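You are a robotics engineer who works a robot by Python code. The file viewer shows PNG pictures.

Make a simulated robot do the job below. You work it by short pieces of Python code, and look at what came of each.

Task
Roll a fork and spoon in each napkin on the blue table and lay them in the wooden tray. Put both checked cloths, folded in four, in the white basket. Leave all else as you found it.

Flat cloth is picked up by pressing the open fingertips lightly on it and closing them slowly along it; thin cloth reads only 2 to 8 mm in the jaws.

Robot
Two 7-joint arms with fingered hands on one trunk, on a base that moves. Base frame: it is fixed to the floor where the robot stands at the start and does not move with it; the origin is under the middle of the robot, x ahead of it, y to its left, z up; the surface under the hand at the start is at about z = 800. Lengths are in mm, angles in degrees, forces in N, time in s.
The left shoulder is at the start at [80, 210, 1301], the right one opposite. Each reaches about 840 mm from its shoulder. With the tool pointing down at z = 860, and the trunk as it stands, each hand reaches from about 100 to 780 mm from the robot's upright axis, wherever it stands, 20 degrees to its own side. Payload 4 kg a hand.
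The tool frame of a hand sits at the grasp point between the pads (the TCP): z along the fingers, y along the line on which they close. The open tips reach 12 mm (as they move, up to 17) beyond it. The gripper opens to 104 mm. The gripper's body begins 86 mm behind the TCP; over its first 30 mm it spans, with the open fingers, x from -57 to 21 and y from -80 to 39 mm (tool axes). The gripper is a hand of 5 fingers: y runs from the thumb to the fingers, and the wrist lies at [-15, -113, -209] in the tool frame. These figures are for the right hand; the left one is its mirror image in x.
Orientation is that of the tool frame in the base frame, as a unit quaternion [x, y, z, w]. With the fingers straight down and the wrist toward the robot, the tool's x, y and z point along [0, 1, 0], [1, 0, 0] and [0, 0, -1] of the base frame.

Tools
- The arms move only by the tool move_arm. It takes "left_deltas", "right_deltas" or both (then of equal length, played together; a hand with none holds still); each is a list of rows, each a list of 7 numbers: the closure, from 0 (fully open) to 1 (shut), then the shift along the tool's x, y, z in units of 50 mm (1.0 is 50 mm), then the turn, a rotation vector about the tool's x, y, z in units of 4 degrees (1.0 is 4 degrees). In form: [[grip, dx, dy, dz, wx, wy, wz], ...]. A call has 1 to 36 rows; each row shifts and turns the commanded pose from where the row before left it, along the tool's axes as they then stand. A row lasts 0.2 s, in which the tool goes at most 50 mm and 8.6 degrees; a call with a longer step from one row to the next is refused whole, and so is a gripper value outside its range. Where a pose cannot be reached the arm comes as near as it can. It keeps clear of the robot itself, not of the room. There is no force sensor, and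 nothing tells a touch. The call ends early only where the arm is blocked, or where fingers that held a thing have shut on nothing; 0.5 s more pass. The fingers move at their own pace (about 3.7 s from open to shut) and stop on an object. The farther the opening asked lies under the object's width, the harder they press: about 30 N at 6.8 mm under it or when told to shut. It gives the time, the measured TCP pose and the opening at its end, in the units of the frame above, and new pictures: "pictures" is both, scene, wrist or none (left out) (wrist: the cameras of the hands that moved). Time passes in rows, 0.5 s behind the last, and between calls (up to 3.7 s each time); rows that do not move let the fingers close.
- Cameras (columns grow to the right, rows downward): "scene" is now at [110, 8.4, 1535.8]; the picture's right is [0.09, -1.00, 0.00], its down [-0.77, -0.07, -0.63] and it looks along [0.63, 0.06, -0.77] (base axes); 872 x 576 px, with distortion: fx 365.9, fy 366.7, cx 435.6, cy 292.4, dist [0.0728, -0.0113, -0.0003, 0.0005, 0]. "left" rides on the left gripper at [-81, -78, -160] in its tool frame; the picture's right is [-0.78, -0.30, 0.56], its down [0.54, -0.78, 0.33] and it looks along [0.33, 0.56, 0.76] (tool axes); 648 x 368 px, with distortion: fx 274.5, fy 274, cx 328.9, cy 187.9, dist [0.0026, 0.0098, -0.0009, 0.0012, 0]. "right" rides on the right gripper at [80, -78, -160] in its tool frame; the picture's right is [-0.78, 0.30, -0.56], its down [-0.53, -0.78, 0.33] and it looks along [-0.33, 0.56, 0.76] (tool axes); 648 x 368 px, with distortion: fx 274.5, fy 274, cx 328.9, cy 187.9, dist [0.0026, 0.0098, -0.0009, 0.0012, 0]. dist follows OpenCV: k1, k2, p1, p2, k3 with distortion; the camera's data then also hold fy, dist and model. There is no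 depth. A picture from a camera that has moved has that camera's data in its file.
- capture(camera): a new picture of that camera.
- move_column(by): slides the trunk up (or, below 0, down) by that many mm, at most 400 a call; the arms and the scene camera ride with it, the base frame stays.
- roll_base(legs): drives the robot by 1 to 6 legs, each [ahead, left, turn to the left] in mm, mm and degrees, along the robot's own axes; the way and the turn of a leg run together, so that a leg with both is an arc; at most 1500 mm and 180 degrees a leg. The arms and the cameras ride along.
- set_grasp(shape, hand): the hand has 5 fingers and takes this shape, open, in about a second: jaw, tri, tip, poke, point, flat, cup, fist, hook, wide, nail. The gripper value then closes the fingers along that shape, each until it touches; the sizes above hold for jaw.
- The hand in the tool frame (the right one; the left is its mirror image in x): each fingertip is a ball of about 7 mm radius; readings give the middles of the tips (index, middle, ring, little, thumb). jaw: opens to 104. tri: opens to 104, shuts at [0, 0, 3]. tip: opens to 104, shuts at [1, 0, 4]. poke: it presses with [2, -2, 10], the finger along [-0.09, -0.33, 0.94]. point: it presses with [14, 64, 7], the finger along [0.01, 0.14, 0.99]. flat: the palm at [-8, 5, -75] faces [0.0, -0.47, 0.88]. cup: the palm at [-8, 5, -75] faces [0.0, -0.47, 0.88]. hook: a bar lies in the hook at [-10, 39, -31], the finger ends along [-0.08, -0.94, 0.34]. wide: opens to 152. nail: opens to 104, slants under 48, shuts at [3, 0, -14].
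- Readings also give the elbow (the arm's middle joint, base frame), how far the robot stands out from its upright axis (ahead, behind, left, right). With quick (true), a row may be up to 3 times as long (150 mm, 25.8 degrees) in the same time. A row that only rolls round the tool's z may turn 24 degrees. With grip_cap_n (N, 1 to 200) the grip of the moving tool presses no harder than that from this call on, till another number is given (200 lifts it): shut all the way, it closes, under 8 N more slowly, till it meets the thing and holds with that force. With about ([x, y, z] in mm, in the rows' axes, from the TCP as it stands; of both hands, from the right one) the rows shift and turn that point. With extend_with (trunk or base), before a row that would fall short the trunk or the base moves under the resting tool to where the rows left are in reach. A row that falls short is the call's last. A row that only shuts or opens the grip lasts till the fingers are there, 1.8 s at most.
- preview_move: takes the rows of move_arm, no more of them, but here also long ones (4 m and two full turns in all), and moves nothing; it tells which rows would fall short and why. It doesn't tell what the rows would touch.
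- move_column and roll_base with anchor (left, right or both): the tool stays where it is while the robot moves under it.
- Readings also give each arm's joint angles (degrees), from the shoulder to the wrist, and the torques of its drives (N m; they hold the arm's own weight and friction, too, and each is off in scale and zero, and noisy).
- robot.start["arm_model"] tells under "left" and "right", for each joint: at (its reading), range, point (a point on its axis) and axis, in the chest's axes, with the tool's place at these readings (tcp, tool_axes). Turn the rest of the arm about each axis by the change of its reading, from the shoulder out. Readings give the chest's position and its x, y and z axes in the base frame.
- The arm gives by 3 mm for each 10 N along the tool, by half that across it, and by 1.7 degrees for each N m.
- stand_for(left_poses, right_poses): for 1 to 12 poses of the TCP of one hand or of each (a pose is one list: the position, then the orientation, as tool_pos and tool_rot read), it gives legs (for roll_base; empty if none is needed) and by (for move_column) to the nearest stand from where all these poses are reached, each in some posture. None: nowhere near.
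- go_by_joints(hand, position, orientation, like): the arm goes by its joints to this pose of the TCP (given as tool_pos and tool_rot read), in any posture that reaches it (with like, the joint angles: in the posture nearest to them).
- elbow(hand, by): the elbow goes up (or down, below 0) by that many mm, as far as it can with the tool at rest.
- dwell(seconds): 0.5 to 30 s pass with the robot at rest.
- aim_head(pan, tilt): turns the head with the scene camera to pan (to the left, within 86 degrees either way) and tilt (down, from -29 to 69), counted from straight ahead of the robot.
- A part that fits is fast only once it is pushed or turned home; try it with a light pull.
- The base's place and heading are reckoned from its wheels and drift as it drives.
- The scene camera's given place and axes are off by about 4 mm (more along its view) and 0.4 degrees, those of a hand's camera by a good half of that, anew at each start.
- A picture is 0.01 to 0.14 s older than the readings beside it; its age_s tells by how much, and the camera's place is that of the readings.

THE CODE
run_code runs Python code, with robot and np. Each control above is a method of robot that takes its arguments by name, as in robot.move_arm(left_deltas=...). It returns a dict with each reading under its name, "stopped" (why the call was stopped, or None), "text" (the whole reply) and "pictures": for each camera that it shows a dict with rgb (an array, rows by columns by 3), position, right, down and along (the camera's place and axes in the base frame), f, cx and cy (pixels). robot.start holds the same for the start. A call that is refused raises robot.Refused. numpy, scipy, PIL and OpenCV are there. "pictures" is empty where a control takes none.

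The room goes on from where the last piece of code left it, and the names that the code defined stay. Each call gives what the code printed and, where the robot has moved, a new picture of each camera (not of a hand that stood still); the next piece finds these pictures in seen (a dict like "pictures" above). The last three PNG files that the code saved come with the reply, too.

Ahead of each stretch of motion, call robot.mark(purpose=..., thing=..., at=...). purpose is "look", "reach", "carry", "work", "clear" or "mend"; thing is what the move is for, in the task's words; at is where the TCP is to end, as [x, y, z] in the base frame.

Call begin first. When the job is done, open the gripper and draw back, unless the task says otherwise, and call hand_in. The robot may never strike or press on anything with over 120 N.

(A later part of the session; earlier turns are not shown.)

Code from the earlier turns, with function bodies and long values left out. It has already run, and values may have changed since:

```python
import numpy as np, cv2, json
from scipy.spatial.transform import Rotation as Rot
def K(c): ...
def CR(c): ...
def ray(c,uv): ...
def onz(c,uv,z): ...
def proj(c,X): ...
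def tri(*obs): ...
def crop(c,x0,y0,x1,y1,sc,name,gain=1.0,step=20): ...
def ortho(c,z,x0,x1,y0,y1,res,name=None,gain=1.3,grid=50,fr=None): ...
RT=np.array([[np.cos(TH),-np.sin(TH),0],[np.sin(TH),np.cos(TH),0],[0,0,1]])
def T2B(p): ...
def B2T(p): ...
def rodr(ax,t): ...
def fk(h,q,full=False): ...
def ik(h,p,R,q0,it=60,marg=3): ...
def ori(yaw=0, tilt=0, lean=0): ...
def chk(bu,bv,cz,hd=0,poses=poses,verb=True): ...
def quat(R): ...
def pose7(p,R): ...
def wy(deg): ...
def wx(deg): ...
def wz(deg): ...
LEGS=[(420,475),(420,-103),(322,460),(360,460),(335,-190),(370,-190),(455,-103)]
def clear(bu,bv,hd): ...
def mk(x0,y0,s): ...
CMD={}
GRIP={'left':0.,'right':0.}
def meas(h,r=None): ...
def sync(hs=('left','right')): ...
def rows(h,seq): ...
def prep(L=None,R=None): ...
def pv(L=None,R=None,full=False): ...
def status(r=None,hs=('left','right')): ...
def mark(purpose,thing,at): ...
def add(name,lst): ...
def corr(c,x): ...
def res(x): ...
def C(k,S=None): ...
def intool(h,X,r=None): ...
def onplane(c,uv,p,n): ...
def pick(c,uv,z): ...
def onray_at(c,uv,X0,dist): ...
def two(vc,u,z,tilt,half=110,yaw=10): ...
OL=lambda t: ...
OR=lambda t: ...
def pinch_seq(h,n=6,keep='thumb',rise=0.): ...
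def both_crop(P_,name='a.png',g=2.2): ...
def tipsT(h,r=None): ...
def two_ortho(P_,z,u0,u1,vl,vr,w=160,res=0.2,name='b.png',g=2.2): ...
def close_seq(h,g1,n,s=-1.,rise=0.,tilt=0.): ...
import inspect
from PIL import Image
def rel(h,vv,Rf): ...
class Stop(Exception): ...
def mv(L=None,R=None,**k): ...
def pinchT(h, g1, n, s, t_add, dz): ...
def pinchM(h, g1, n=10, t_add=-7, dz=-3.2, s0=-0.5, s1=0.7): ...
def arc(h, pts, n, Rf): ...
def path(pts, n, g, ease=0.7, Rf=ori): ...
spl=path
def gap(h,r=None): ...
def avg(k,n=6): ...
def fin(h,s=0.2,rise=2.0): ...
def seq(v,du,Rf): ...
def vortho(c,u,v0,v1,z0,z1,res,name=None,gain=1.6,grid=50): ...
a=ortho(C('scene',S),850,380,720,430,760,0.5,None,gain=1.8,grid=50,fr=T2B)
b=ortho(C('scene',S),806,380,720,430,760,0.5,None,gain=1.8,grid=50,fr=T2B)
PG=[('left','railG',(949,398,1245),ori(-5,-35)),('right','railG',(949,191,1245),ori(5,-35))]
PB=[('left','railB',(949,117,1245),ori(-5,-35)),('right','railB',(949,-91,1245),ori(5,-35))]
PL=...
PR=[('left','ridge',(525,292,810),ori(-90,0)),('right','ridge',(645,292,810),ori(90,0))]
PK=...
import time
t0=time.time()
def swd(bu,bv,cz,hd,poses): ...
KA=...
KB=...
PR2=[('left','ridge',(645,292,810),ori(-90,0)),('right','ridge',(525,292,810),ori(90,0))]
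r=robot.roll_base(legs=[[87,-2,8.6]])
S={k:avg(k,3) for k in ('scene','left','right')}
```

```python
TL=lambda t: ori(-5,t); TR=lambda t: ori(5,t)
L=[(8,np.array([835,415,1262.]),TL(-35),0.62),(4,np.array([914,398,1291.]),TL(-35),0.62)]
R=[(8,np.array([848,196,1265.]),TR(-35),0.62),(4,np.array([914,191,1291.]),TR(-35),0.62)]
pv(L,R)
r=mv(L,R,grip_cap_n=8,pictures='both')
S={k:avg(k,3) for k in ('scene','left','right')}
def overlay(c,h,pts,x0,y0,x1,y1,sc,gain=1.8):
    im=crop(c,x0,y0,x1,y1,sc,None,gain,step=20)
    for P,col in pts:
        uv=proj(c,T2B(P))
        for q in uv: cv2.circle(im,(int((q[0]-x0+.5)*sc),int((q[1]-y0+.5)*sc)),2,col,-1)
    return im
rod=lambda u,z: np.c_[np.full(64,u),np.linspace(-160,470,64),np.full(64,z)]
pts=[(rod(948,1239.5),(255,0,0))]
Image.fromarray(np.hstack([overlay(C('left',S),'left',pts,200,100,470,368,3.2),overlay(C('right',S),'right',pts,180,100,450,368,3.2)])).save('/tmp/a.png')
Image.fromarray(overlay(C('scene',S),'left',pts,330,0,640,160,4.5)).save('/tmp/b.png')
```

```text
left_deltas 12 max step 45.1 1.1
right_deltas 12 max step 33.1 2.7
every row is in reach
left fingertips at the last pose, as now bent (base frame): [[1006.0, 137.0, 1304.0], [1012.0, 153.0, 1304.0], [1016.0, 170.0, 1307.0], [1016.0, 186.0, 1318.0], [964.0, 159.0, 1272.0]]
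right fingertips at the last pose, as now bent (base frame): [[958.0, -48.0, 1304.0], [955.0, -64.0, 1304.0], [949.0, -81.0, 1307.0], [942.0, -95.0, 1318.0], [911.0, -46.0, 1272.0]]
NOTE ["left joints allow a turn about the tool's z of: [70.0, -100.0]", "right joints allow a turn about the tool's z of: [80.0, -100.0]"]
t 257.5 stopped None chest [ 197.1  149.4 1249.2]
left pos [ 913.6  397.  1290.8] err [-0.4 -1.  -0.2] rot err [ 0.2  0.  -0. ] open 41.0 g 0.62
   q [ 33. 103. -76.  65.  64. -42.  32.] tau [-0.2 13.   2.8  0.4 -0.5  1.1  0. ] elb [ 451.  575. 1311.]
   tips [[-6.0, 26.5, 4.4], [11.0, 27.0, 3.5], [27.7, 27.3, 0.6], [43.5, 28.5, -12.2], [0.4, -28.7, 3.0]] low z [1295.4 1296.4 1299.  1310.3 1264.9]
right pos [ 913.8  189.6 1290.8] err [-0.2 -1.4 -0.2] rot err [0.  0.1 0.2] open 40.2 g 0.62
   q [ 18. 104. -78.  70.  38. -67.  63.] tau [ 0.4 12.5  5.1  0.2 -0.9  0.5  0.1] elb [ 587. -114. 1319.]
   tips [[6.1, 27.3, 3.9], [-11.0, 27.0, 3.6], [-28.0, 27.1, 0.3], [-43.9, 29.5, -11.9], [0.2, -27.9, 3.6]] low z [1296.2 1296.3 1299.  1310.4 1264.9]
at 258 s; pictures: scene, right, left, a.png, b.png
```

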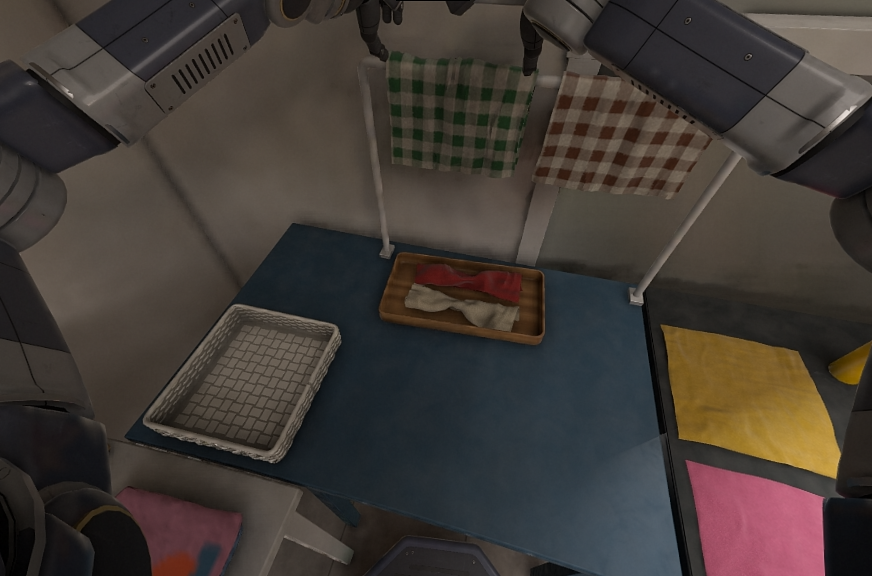

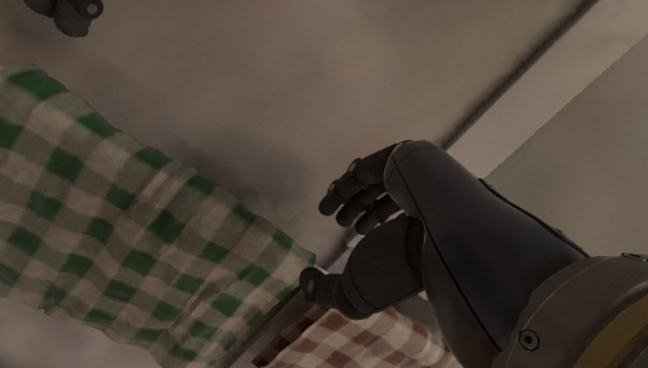

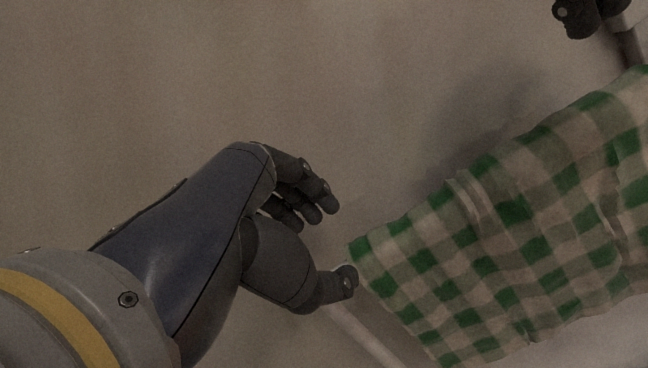

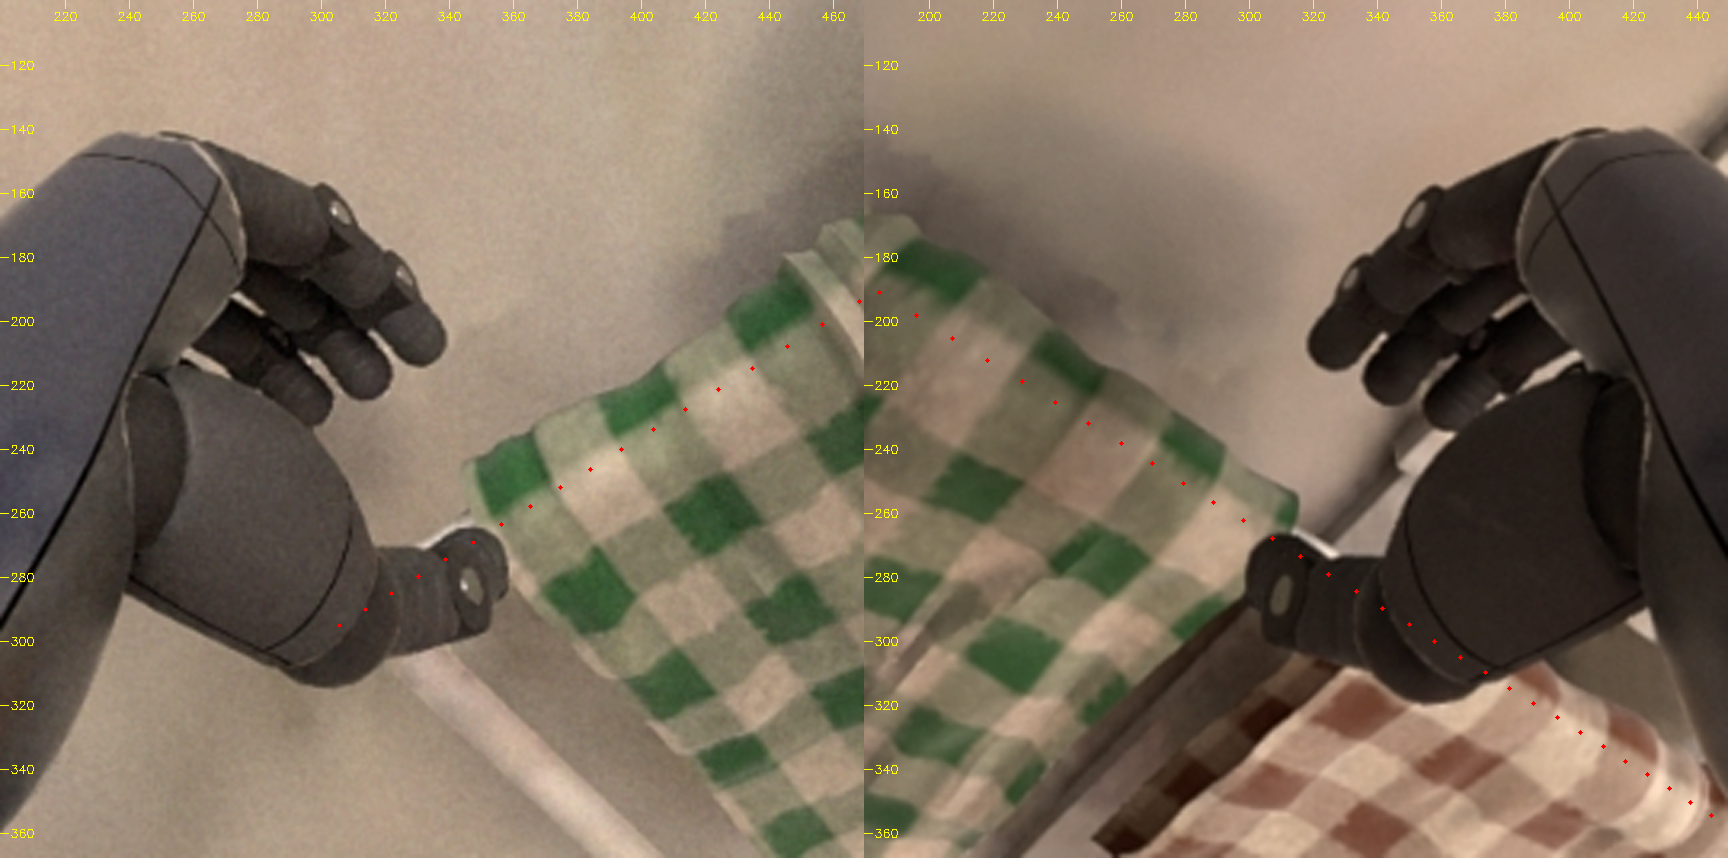

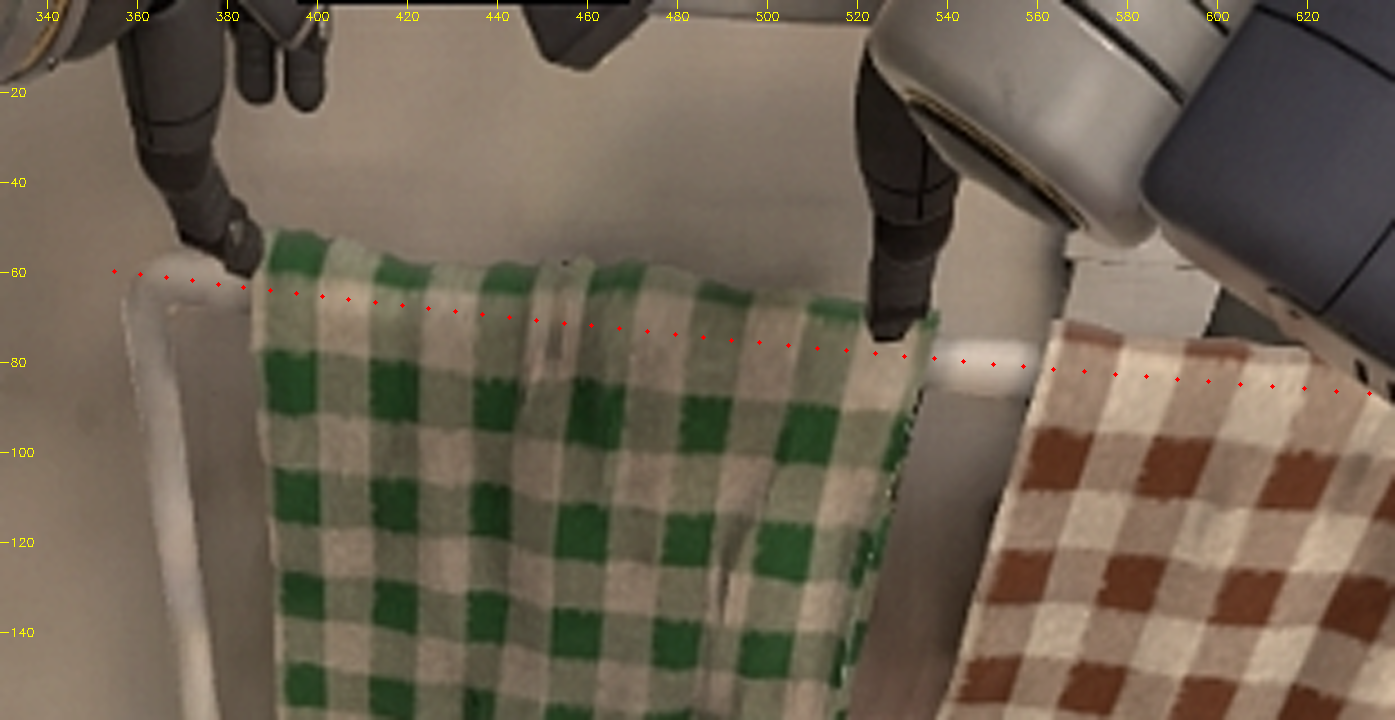

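```python
def at_u(c,uv,u):
    d=RT.T@ray(c,uv)[0];P=B2T(c['position']);return P+d*(u-P[0])/d[0]
for k,uv in (('left',(340,266)),('right',(320,268.5)),('scene',(548,74.7)),('scene',(548,87.3)),('scene',(378,56)),('scene',(378,68.5))):
    c=C(k,S);print(k,uv,at_u(c,uv,940).round(1),at_u(c,uv,955).round(1))
print('brown back corner',at_u(C('right',S),(251,361.5),957).round(1),at_u(C('right',S),(251,361.5),965).round(1))
crop(S['right'],200,250,360,368,8,'/tmp/a.png',2.6,step=10)
crop(S['left'],540,0,648,320,4.5,'/tmp/b.png',2.2,step=20)
print('green top corners',[B2T(tri((C(a,S),p),(C('scene',S),q))[0]).round(1) for a,p,q in (('left',(345,244),(389.5,50.5)),('right',(315,254),(538,68.5)))])
```

```text
left (340, 266) [ 940.   419.4 1251.5] [ 955.   426.5 1241.7]
right (320, 268.5) [ 940.   164.6 1251.5] [ 955.   157.2 1241.5]
scene (548, 74.7) [ 940.   155.6 1249.8] [ 955.   155.1 1244.3]
scene (548, 87.3) [ 940.   151.3 1232.9] [ 955.   150.7 1227. ]
scene (378, 56) [ 940.   425.5 1251.8] [ 955.   431.4 1246.4]
scene (378, 68.5) [ 940.   427.9 1234.1] [ 955.   433.8 1228.2]
brown back corner [ 957.   136.6 1090. ] [ 965.   131.9 1078.8]
green top corners [array([ 964.4,  412.8, 1252.7]), array([ 953. ,  171.8, 1252.4])]
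at 258 s; pictures: a.png, b.png
```

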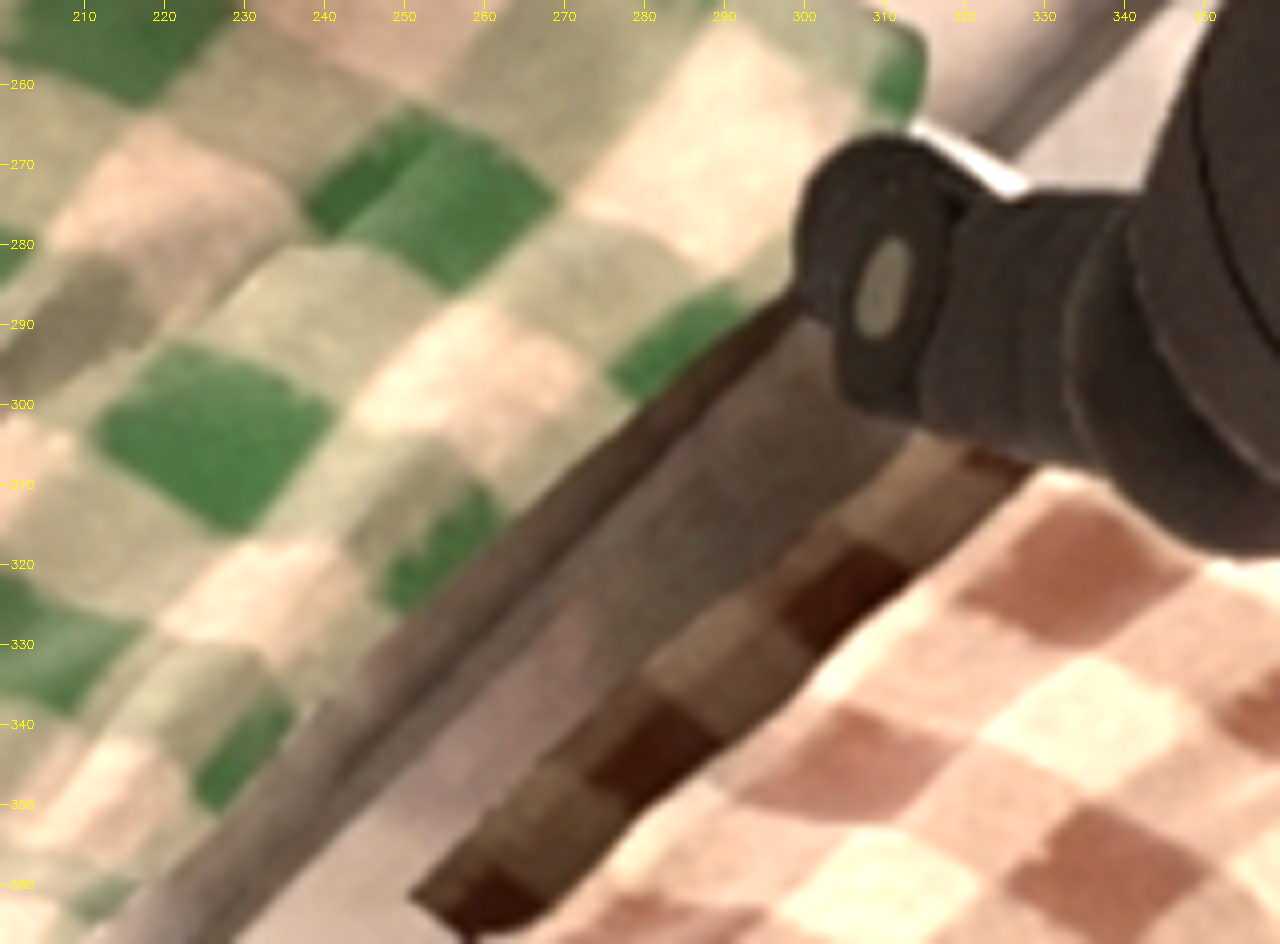

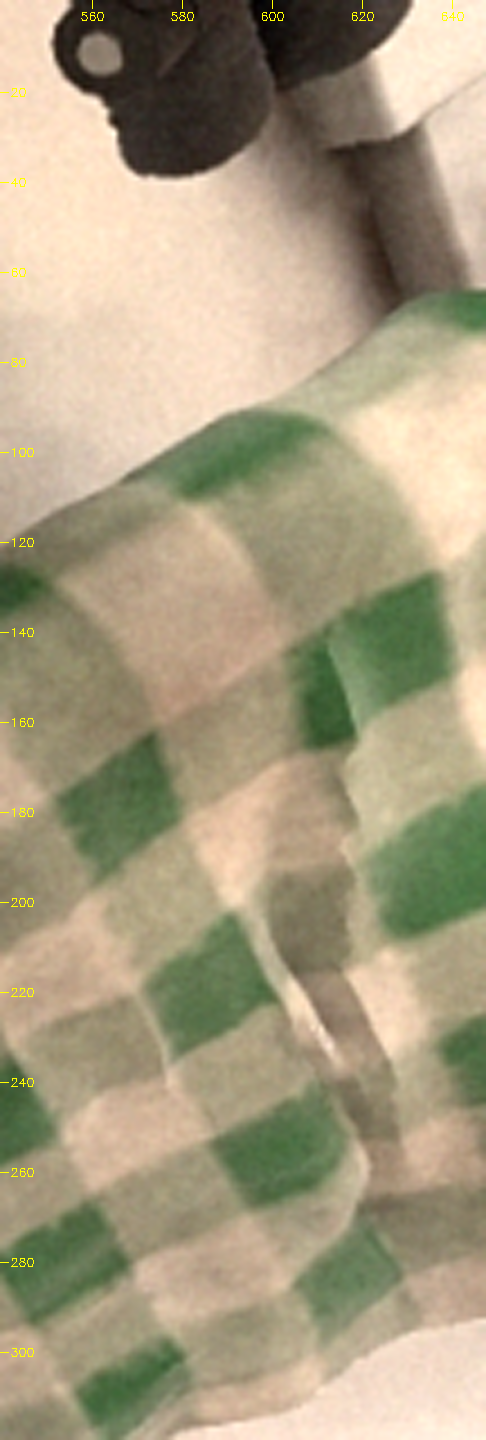

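```python
cl,cr,cs=C('left',S),C('right',S),C('scene',S)
for u in (925,932,940): print(u,'R',at_u(cr,(252,274),u).round(1),'L',at_u(cl,(384,285),u).round(1))
Image.fromarray(np.vstack([np.hstack([vortho(c,u,150,450,1140,1270,0.55,grid=20) for c in (cl,cr,cs)]) for u in (925,932,940)])).save('/tmp/a.png')
from scipy.optimize import minimize_scalar
def ncc(a,b):
    a=a.astype(float);b=b.astype(float);a-=a.mean((0,1));b-=b.mean((0,1));return (a*b).sum()/np.sqrt((a*a).sum()*(b*b).sum())
for z0,z1 in ((1205,1245),(1150,1200)):
    print([(u,round(ncc(vortho(cl,u,215,375,z0,z1,1,grid=5000),vortho(cr,u,215,375,z0,z1,1,grid=5000)),3)) for u in range(922,946,2)])
```

```text
925 R [ 925.   210.7 1223.5] L [ 925.   395.8 1223.7]
932 R [ 932.   208.8 1217.2] L [ 932.   398.5 1217.5]
940 R [ 940.   206.7 1210.1] L [ 940.   401.5 1210.6]
[(922, np.float64(0.745)), (924, np.float64(0.802)), (926, np.float64(0.857)), (928, np.float64(0.899)), (930, np.float64(0.926)), (932, np.float64(0.932)), (934, np.float64(0.917)), (936, np.float64(0.886)), (938, np.float64(0.844)), (940, np.float64(0.792)), (942, np.float64(0.733)), (944, np.float64(0.666))]
[(922, np.float64(0.676)), (924, np.float64(0.745)), (926, np.float64(0.803)), (928, np.float64(0.854)), (930, np.float64(0.884)), (932, np.float64(0.886)), (934, np.float64(0.858)), (936, np.float64(0.811)), (938, np.float64(0.757)), (940, np.float64(0.705)), (942, np.float64(0.66)), (944, np.float64(0.627))]
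at 258 s; pictures: a.png
```

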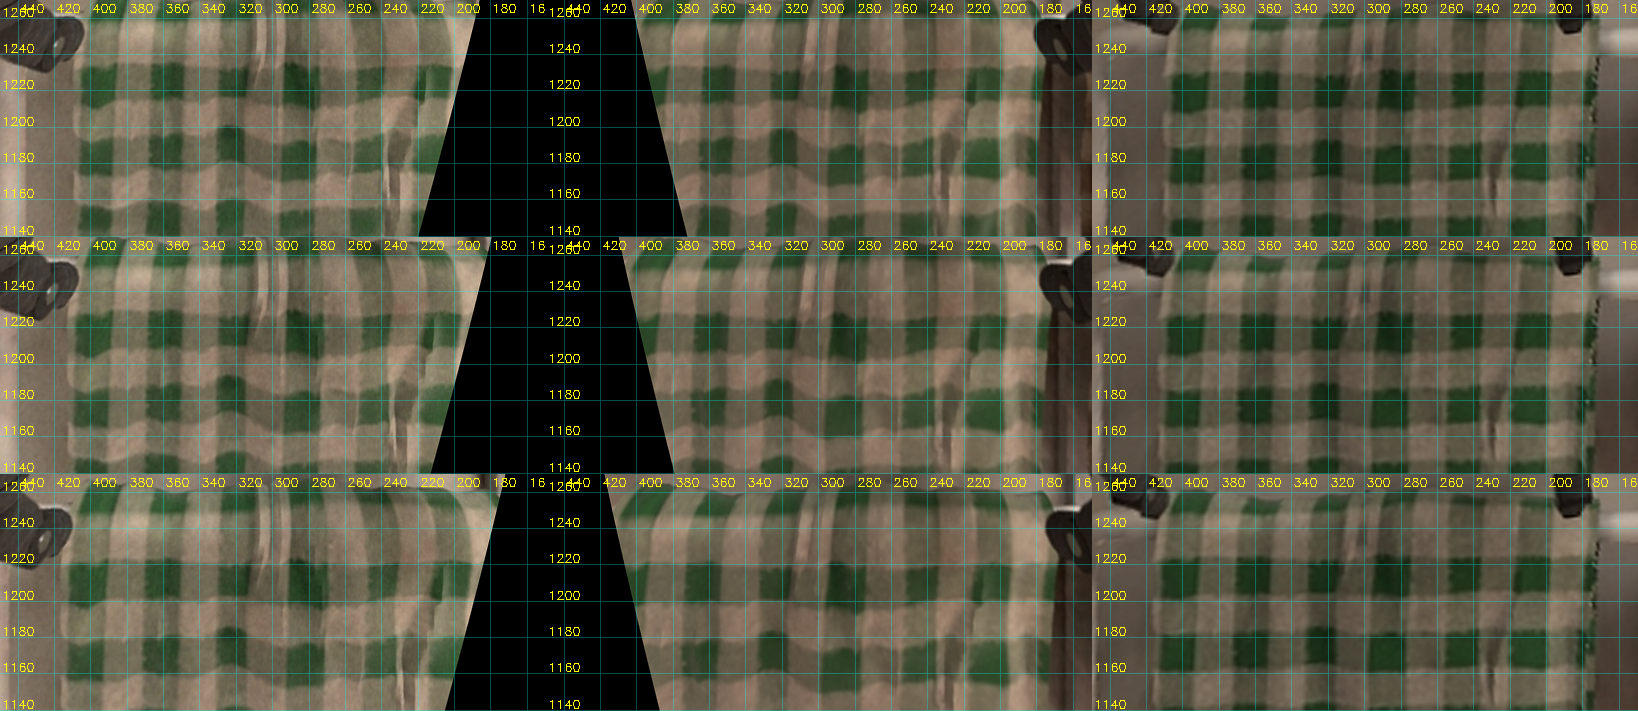

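```python
L=[(6,np.array([942.8,395,1241.2]),TL(-35),0.56)];R=[(6,np.array([942.6,189.5,1240.8]),TR(-35),0.6)]
pv(L,R)
r=mv(L,R,grip_cap_n=10,pictures='both')
both_crop(r['pictures'],'/tmp/a.png',2.0)
crop(r['pictures']['scene'],330,0,640,160,4.5,'/tmp/b.png',1.8)
print(tipsT('left').round(1),tipsT('right').round(1))
```

```text
left_deltas 6 max step 13.9 0.0
right_deltas 6 max step 13.9 0.0
every row is in reach
left fingertips at the last pose, as now bent (base frame): [[1033.0, 127.0, 1254.0], [1038.0, 143.0, 1254.0], [1042.0, 160.0, 1257.0], [1042.0, 176.0, 1268.0], [992.0, 148.0, 1223.0]]
right fingertips at the last pose, as now bent (base frame): [[984.0, -56.0, 1253.0], [981.0, -73.0, 1253.0], [976.0, -89.0, 1256.0], [968.0, -103.0, 1267.0], [938.0, -54.0, 1222.0]]
NOTE ["left joints allow a turn about the tool's z of: [10.0, -90.0]", "right joints allow a turn about the tool's z of: [70.0, -100.0]"]
t 259.2 stopped None chest [ 197.   149.6 1250.4]
left pos [ 942.8  394.7 1241.2] err [ 0.  -0.3  0. ] rot err [ 0.2  0.  -0. ] open 44.8 g 0.56
   q [ 29.  97. -79.  60.  59. -36.  32.] tau [-0.3 13.7  2.7  0.6 -0.5  1.1  0. ] elb [ 468.  563. 1284.]
   tips [[-5.7, 29.0, 3.7], [10.6, 30.1, 3.5], [28.3, 30.1, 0.6], [42.9, 32.2, -11.7], [0.6, -30.5, 2.6]] low z [1247.8 1248.6 1251.1 1262.4 1214.6]
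right pos [ 942.1  189.3 1241.3] err [-0.5 -0.2  0.5] rot err [0.2 0.  0.2] open 41.6 g 0.6
   q [ 16.  99. -81.  66.  32. -61.  66.] tau [ 0.8 13.   5.   0.7 -0.8  0.4  0.1] elb [ 594. -110. 1292.]
   tips [[5.9, 28.0, 4.1], [-11.3, 28.1, 4.1], [-28.0, 28.2, -0.1], [-43.6, 30.6, -12.5], [0.1, -29.2, 3.8]] low z [1247.  1247.  1250.5 1262.  1214.4]
[[ 968.1  386.8 1254.8]
 [ 970.3  402.9 1255.6]
 [ 970.2  420.7 1258.1]
 [ 966.2  435.7 1269.4]
 [ 919.5  397.5 1221.6]] [[ 966.7  197.4 1254. ]
 [ 968.4  180.3 1254. ]
 [ 967.6  163.5 1257.5]
 [ 963.8  147.4 1269. ]
 [ 920.4  187.5 1221.4]]
at 259 s; pictures: scene, right, left, a.png, b.png
```

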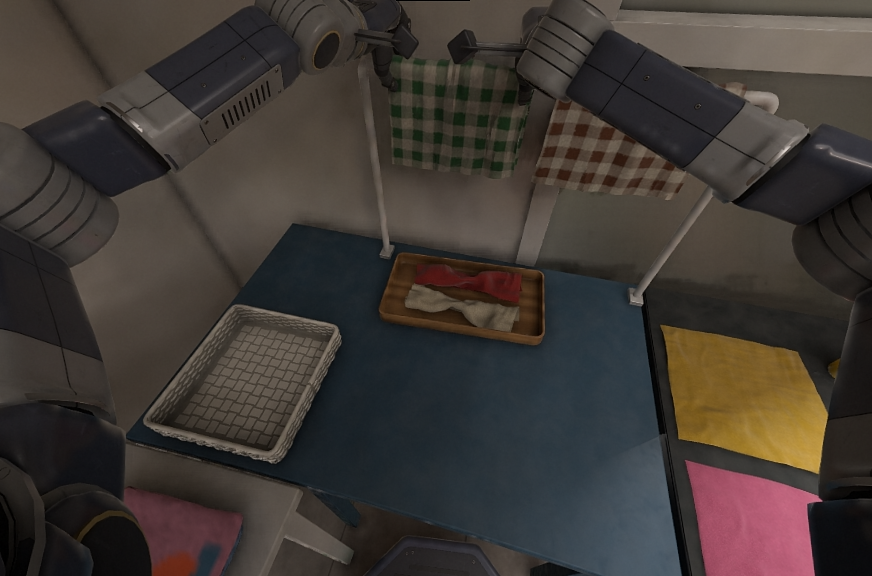

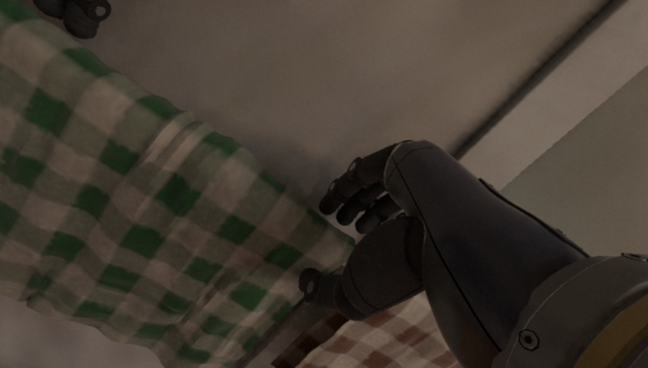

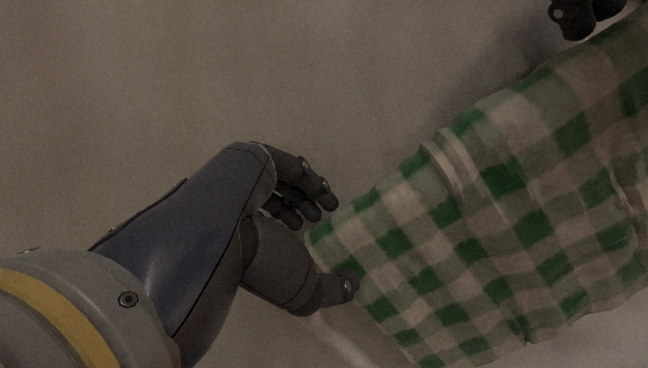

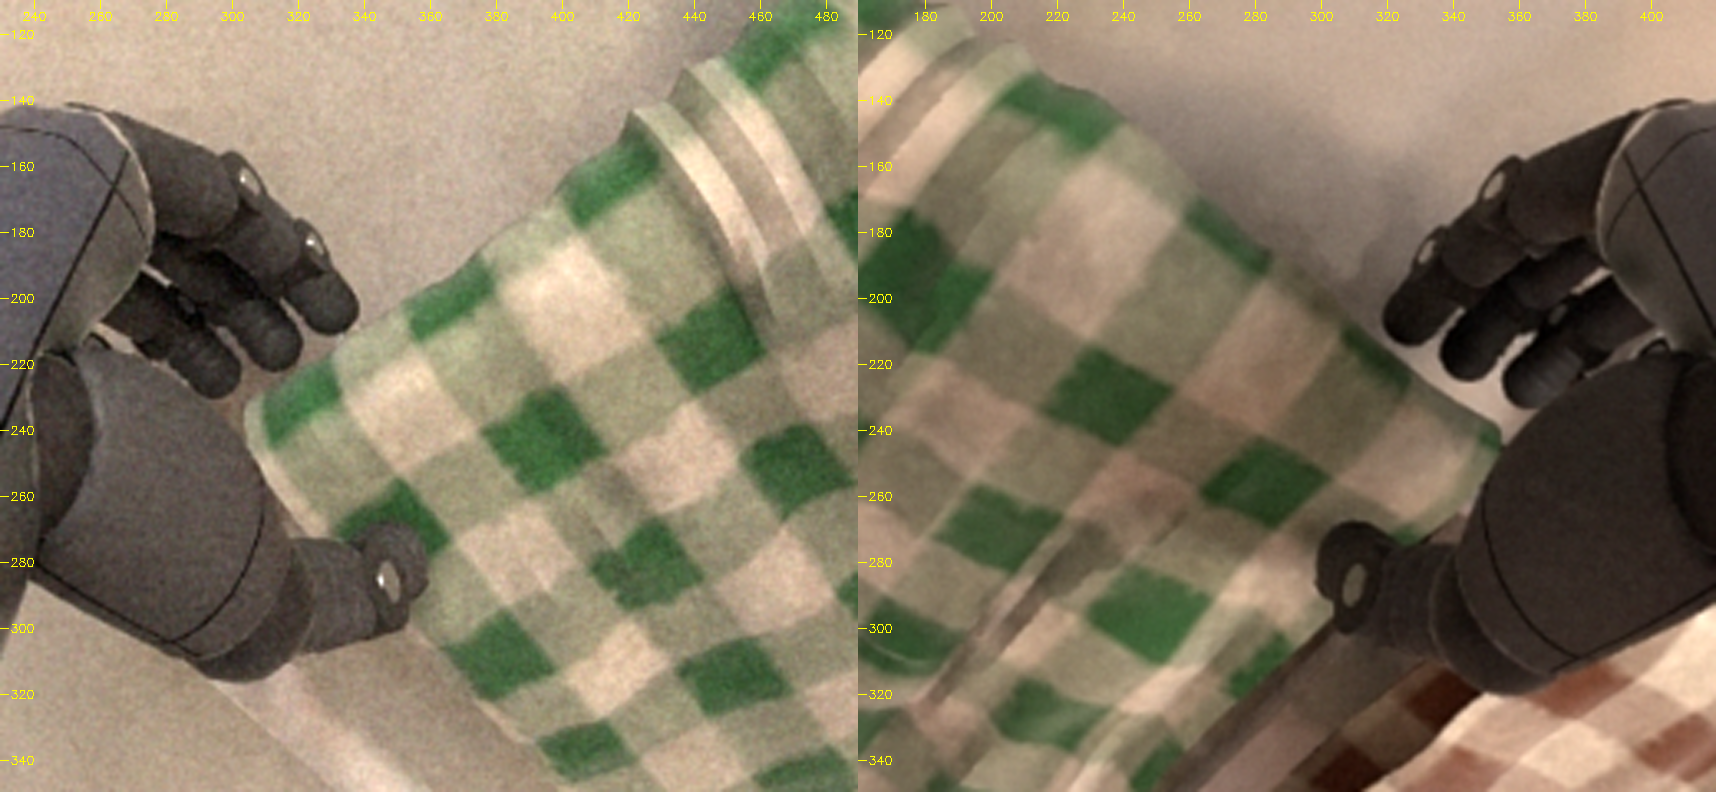

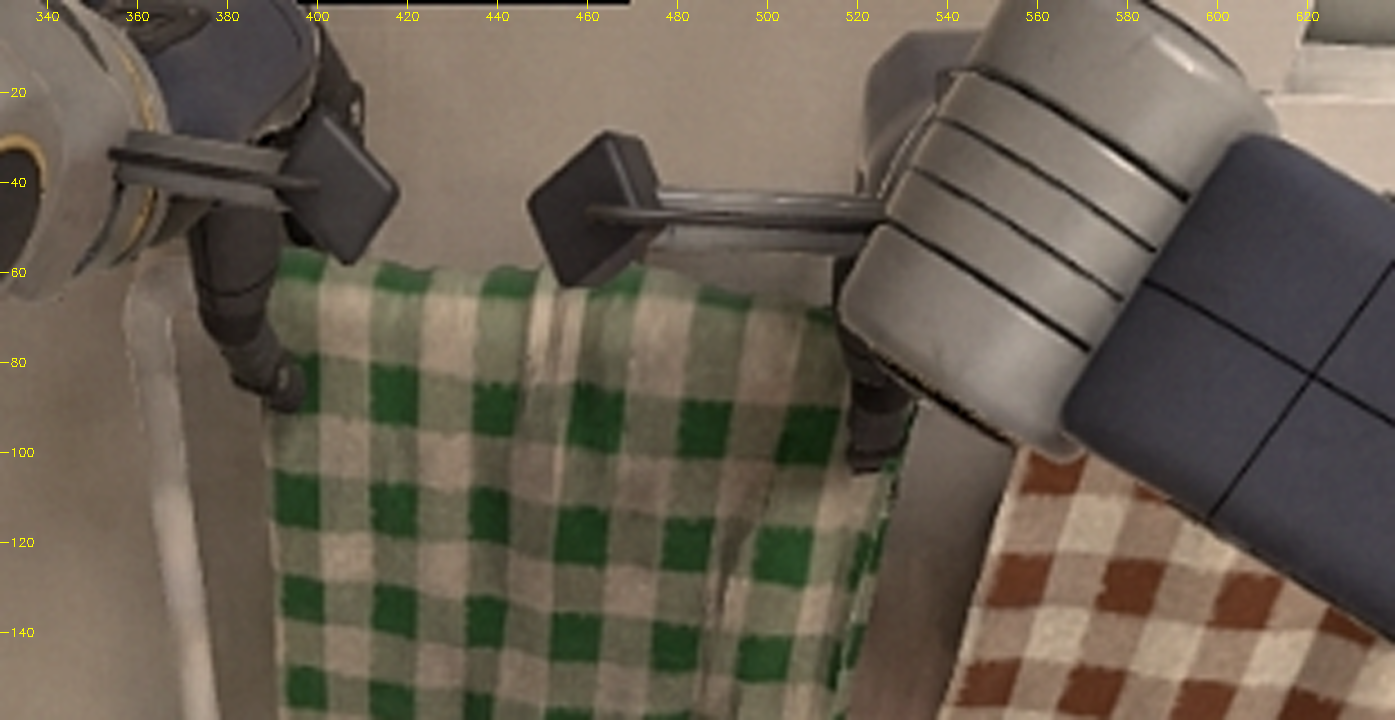

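```python
def railpinch(h):
    p,Rm=CMD[h];g0=GRIP[h];z=Rm[:,2]
    s=[(p,Rm,g0+(0.86-g0)*i/6) for i in range(1,7)]+[(p,Rm,0.88)]
    for d,g in zip((2,4.5,7,9,11,13,15,17,19,21,23),(0.92,0.96,1,1,1,1,1,1,1,1,1)): s.append((p-z*d,Rm,g))
    return s+[s[-1]]
mark('reach','green checked cloth',(930,395,1260))
r=mv(railpinch('left'),railpinch('right'),grip_cap_n=10,pictures='both');print(gap('left'),gap('right'))
S={k:avg(k,2) for k in ('scene','left','right')}
both_crop(S,'/tmp/a.png',2.0)
crop(S['scene'],330,0,640,200,4.5,'/tmp/b.png',1.8);
```

```text
NOTE ["left joints allow a turn about the tool's z of: [10.0, -100.0]", "right joints allow a turn about the tool's z of: [80.0, -100.0]"]
t 265.3 stopped None chest [ 197.1  149.6 1250.2]
left pos [ 929.6  395.7 1260.3] err [-0.1 -0.5  0.3] rot err [ 0.2  0.  -0. ] open 9.5 g 1
   q [ 31.  99. -78.  63.  60. -39.  33.] tau [-0.5 14.2  3.   0.4 -0.4  1.1 -0.1] elb [ 461.  570. 1293.]
   tips [[-6.3, 11.5, 2.7], [10.6, 9.4, 2.4], [27.9, 12.3, -0.7], [42.9, 9.6, -11.6], [-0.5, -4.0, -0.4]] low z [1257.7 1256.8 1261.  1268.4 1251.3]
right pos [ 929.7  187.8 1259. ] err [ 0.2 -0.5 -0.6] rot err [0.1 0.2 0.3] open 6.5 g 1
   q [ 17. 100. -80.  69.  34. -64.  64.] tau [ 0.5 12.8  5.3  0.4 -0.9  0.5  0.1] elb [ 591. -114. 1300.]
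   tips [[7.0, 11.0, 3.6], [-11.3, 11.7, 2.9], [-27.3, 9.0, -0.3], [-42.8, 9.4, -11.7], [1.5, -3.4, 0.6]] low z [1255.3 1256.3 1257.3 1266.9 1249.6]
[16.8 17.6] [15.7 19.9]
at 266 s; pictures: scene, right, left, a.png, b.png
```

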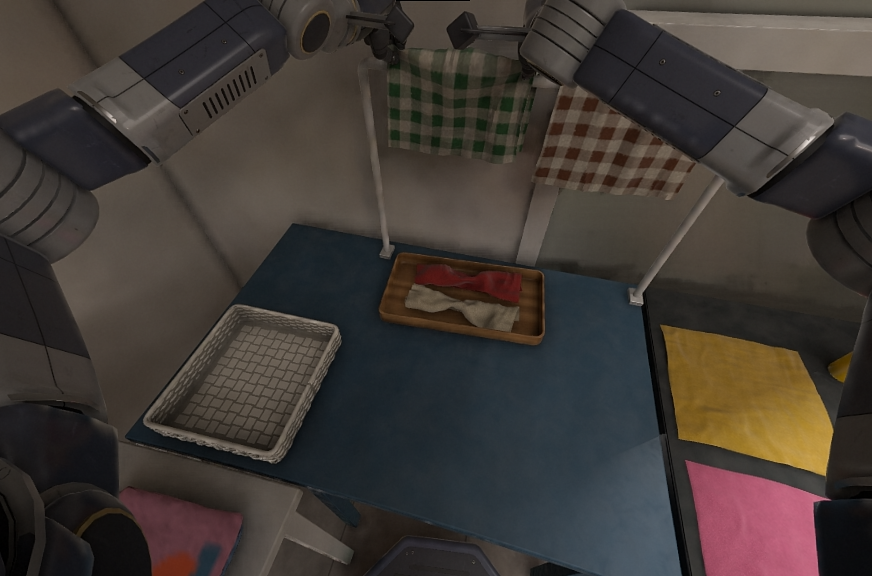

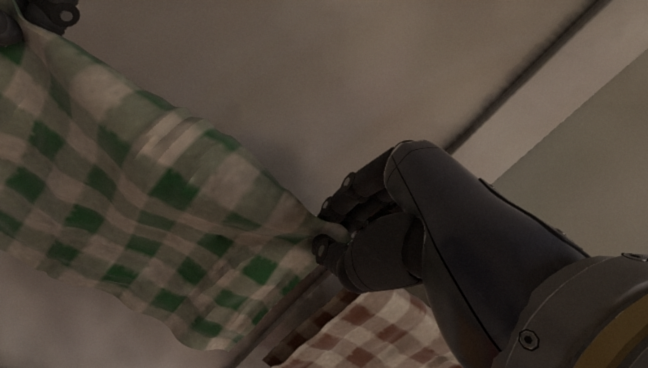

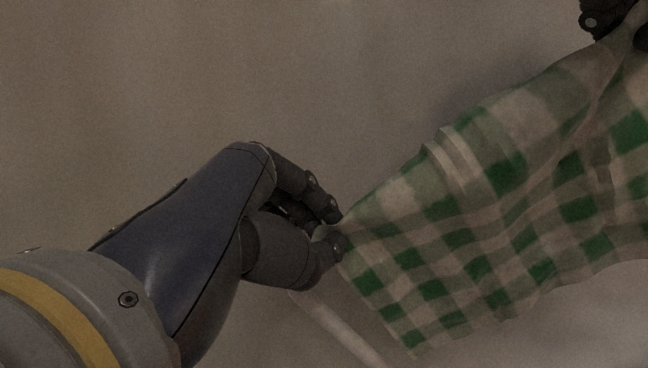

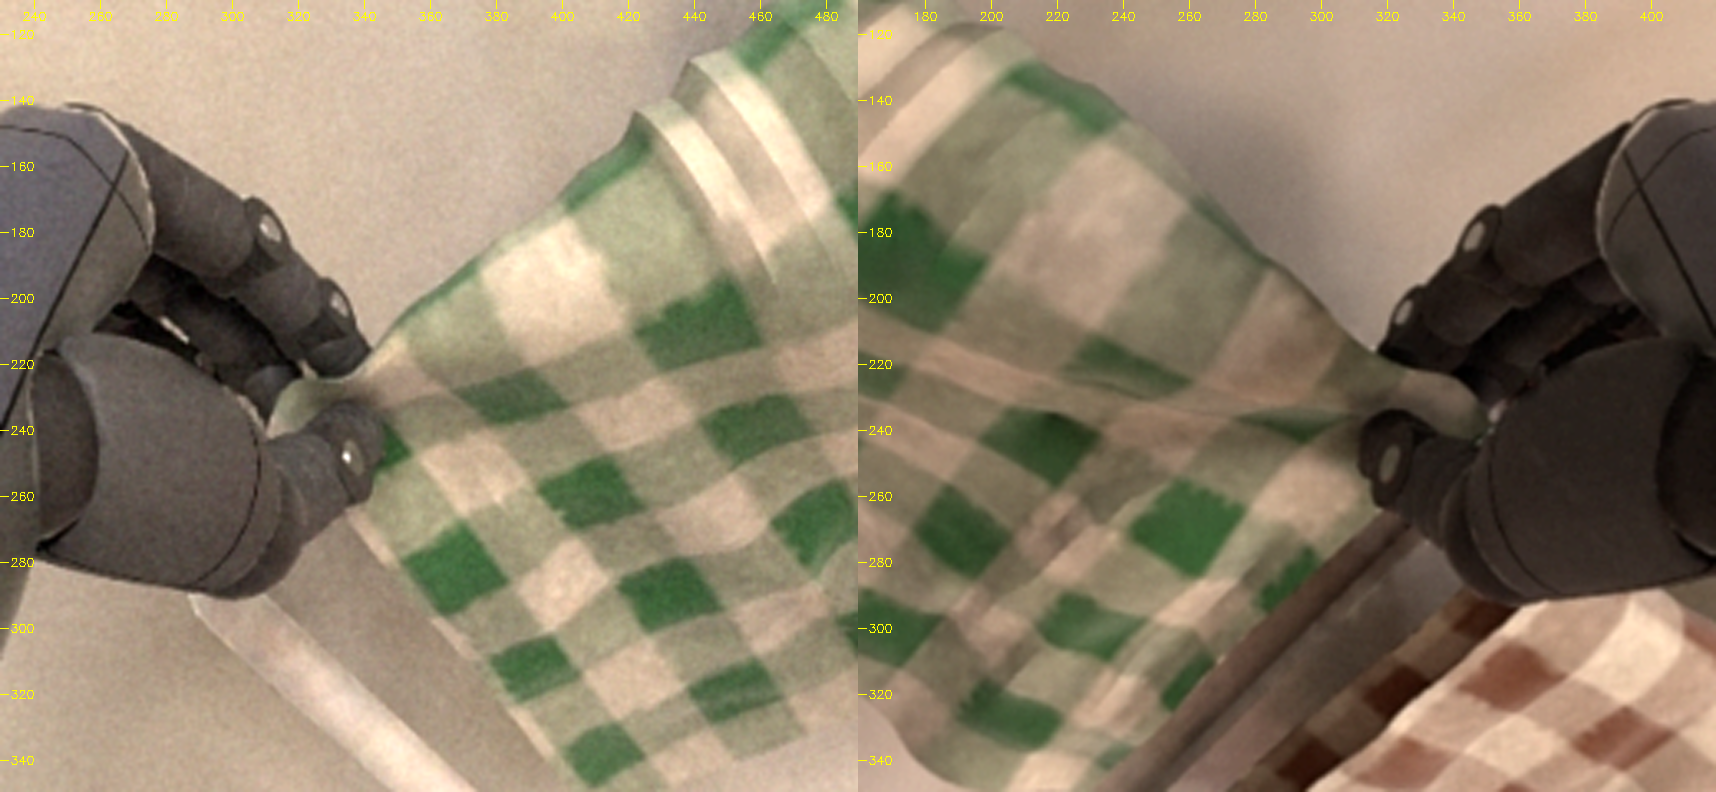

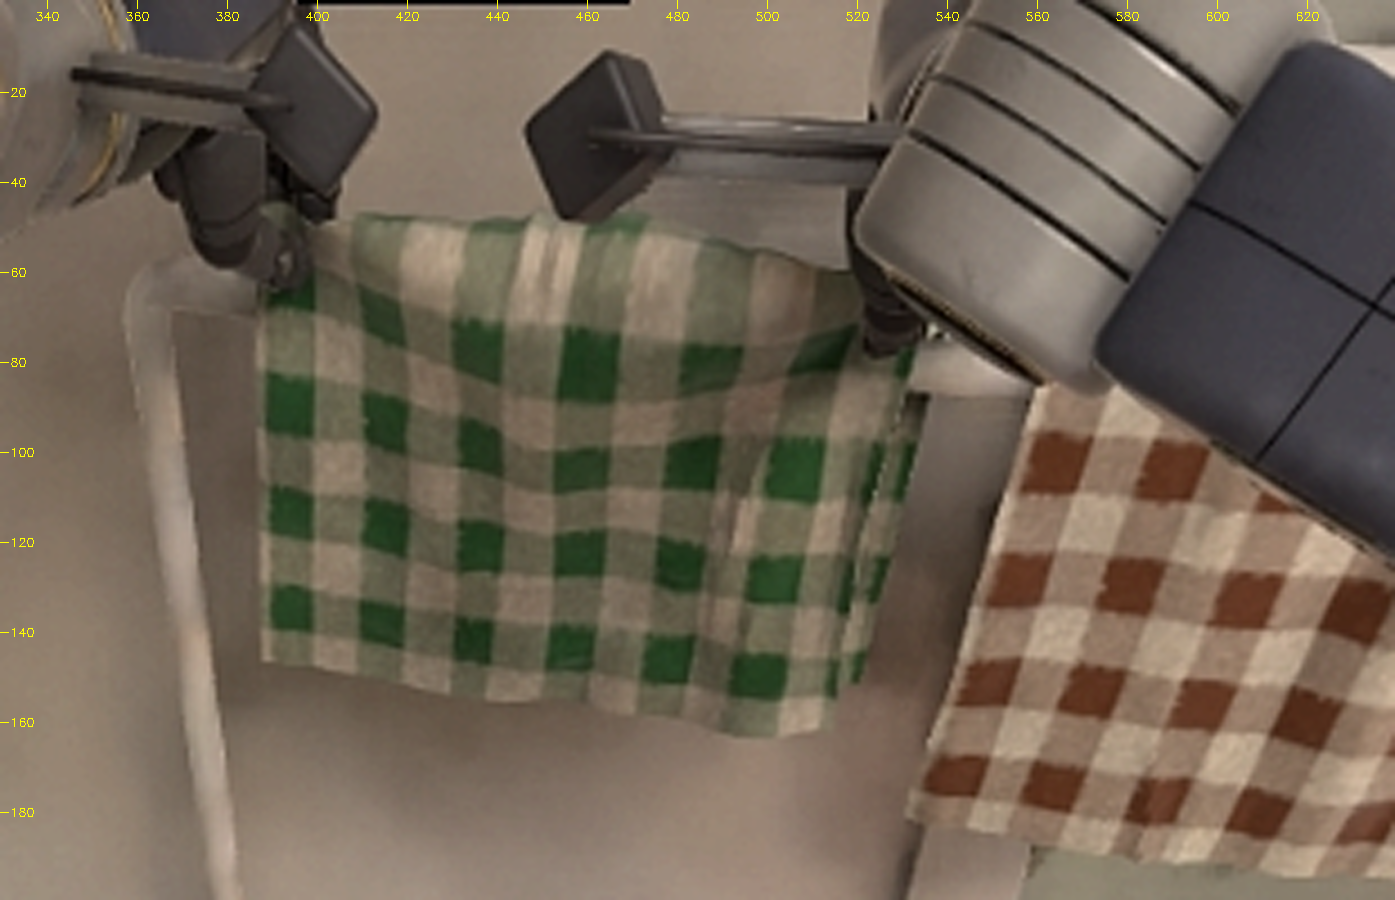

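```python
def two(pts,vl,vr,n,g=1.,ease=0.7):
    # pts: u,z,tilt ; vl,vr lists of v
    L=spl([(p[0],a,p[1],-5,p[2]) for p,a in zip(pts,vl)],n,g,ease);R=spl([(p[0],a,p[1],5,p[2]) for p,a in zip(pts,vr)],n,g,ease);return L,R
mark('carry','green checked cloth',(518,400,826))
L,R=two([(929.6,1260,-35),(880,1315,-35),(805,1340,-33),(735,1290,-28),(708,1150,-20),(705,995,-15)],[396,397,399,400,400,400],[188.3,187,185,184,184,184],24)
pv(L,R)
r=mv(L,R,grip_cap_n=13,pictures='both');print(gap('left'),gap('right'))
S={k:avg(k,2) for k in ('scene','left','right')}
Image.fromarray(np.hstack([vortho(C(k,S),705,140,450,790,1030,0.55,grid=20) for k in ('left','right','scene')])).save('/tmp/a.png')
```

```text
left_deltas 24 max step 33.1 1.9
right_deltas 24 max step 33.1 1.9
every row is in reach
left fingertips at the last pose, as now bent (base frame): [[792.0, 197.0, 995.0], [796.0, 214.0, 994.0], [804.0, 229.0, 998.0], [803.0, 245.0, 1009.0], [781.0, 207.0, 994.0]]
right fingertips at the last pose, as now bent (base frame): [[740.0, 2.0, 993.0], [737.0, -15.0, 994.0], [733.0, -31.0, 997.0], [726.0, -46.0, 1008.0], [725.0, -1.0, 993.0]]
NOTE ["left joints allow a turn about the tool's z of: [30.0, -80.0]", "right joints allow a turn about the tool's z of: [90.0, -60.0]"]
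t 271.9 stopped None chest [ 195.8  149.7 1249.1]
left pos [705.2 399.5 994.8] err [ 0.2 -0.5 -0.2] rot err [-0.1 -0.1 -0.2] open 7.0 g 1.0
   q [ 60.  67. -92. 109.  34. -54.  44.] tau [ 0.2  9.3  2.9  2.4 -0.5  0.9 -0.1] elb [ 323.  633. 1132.]
   tips [[-6.3, 10.9, 4.2], [10.4, 8.1, 2.0], [28.0, 4.1, -0.4], [43.0, 8.2, -11.2], [-1.1, -2.7, -0.3]] low z [ 986.6  988.   989.2 1000.7  987.4]
right pos [705.4 183.6 994.3] err [ 0.4 -0.4 -0.7] rot err [-0.2 -0.1 -0.1] open 4.6 g 1.0
   q [  23.   78. -100.  108.   24.  -86.   94.] tau [ 0.4  9.8  5.3  2.2 -0.9 -0.3  0.1] elb [ 582. -143. 1193.]
   tips [[6.3, 10.9, 3.6], [-11.4, 9.1, 3.4], [-26.9, 2.3, -0.1], [-42.9, 8.6, -12.2], [1.5, -3.4, 0.6]] low z [ 986.6  986.4  988.1 1001.5  985.8]
[15.2 15.9] [15.4 18.2]
at 272 s; pictures: scene, right, left, a.png
```

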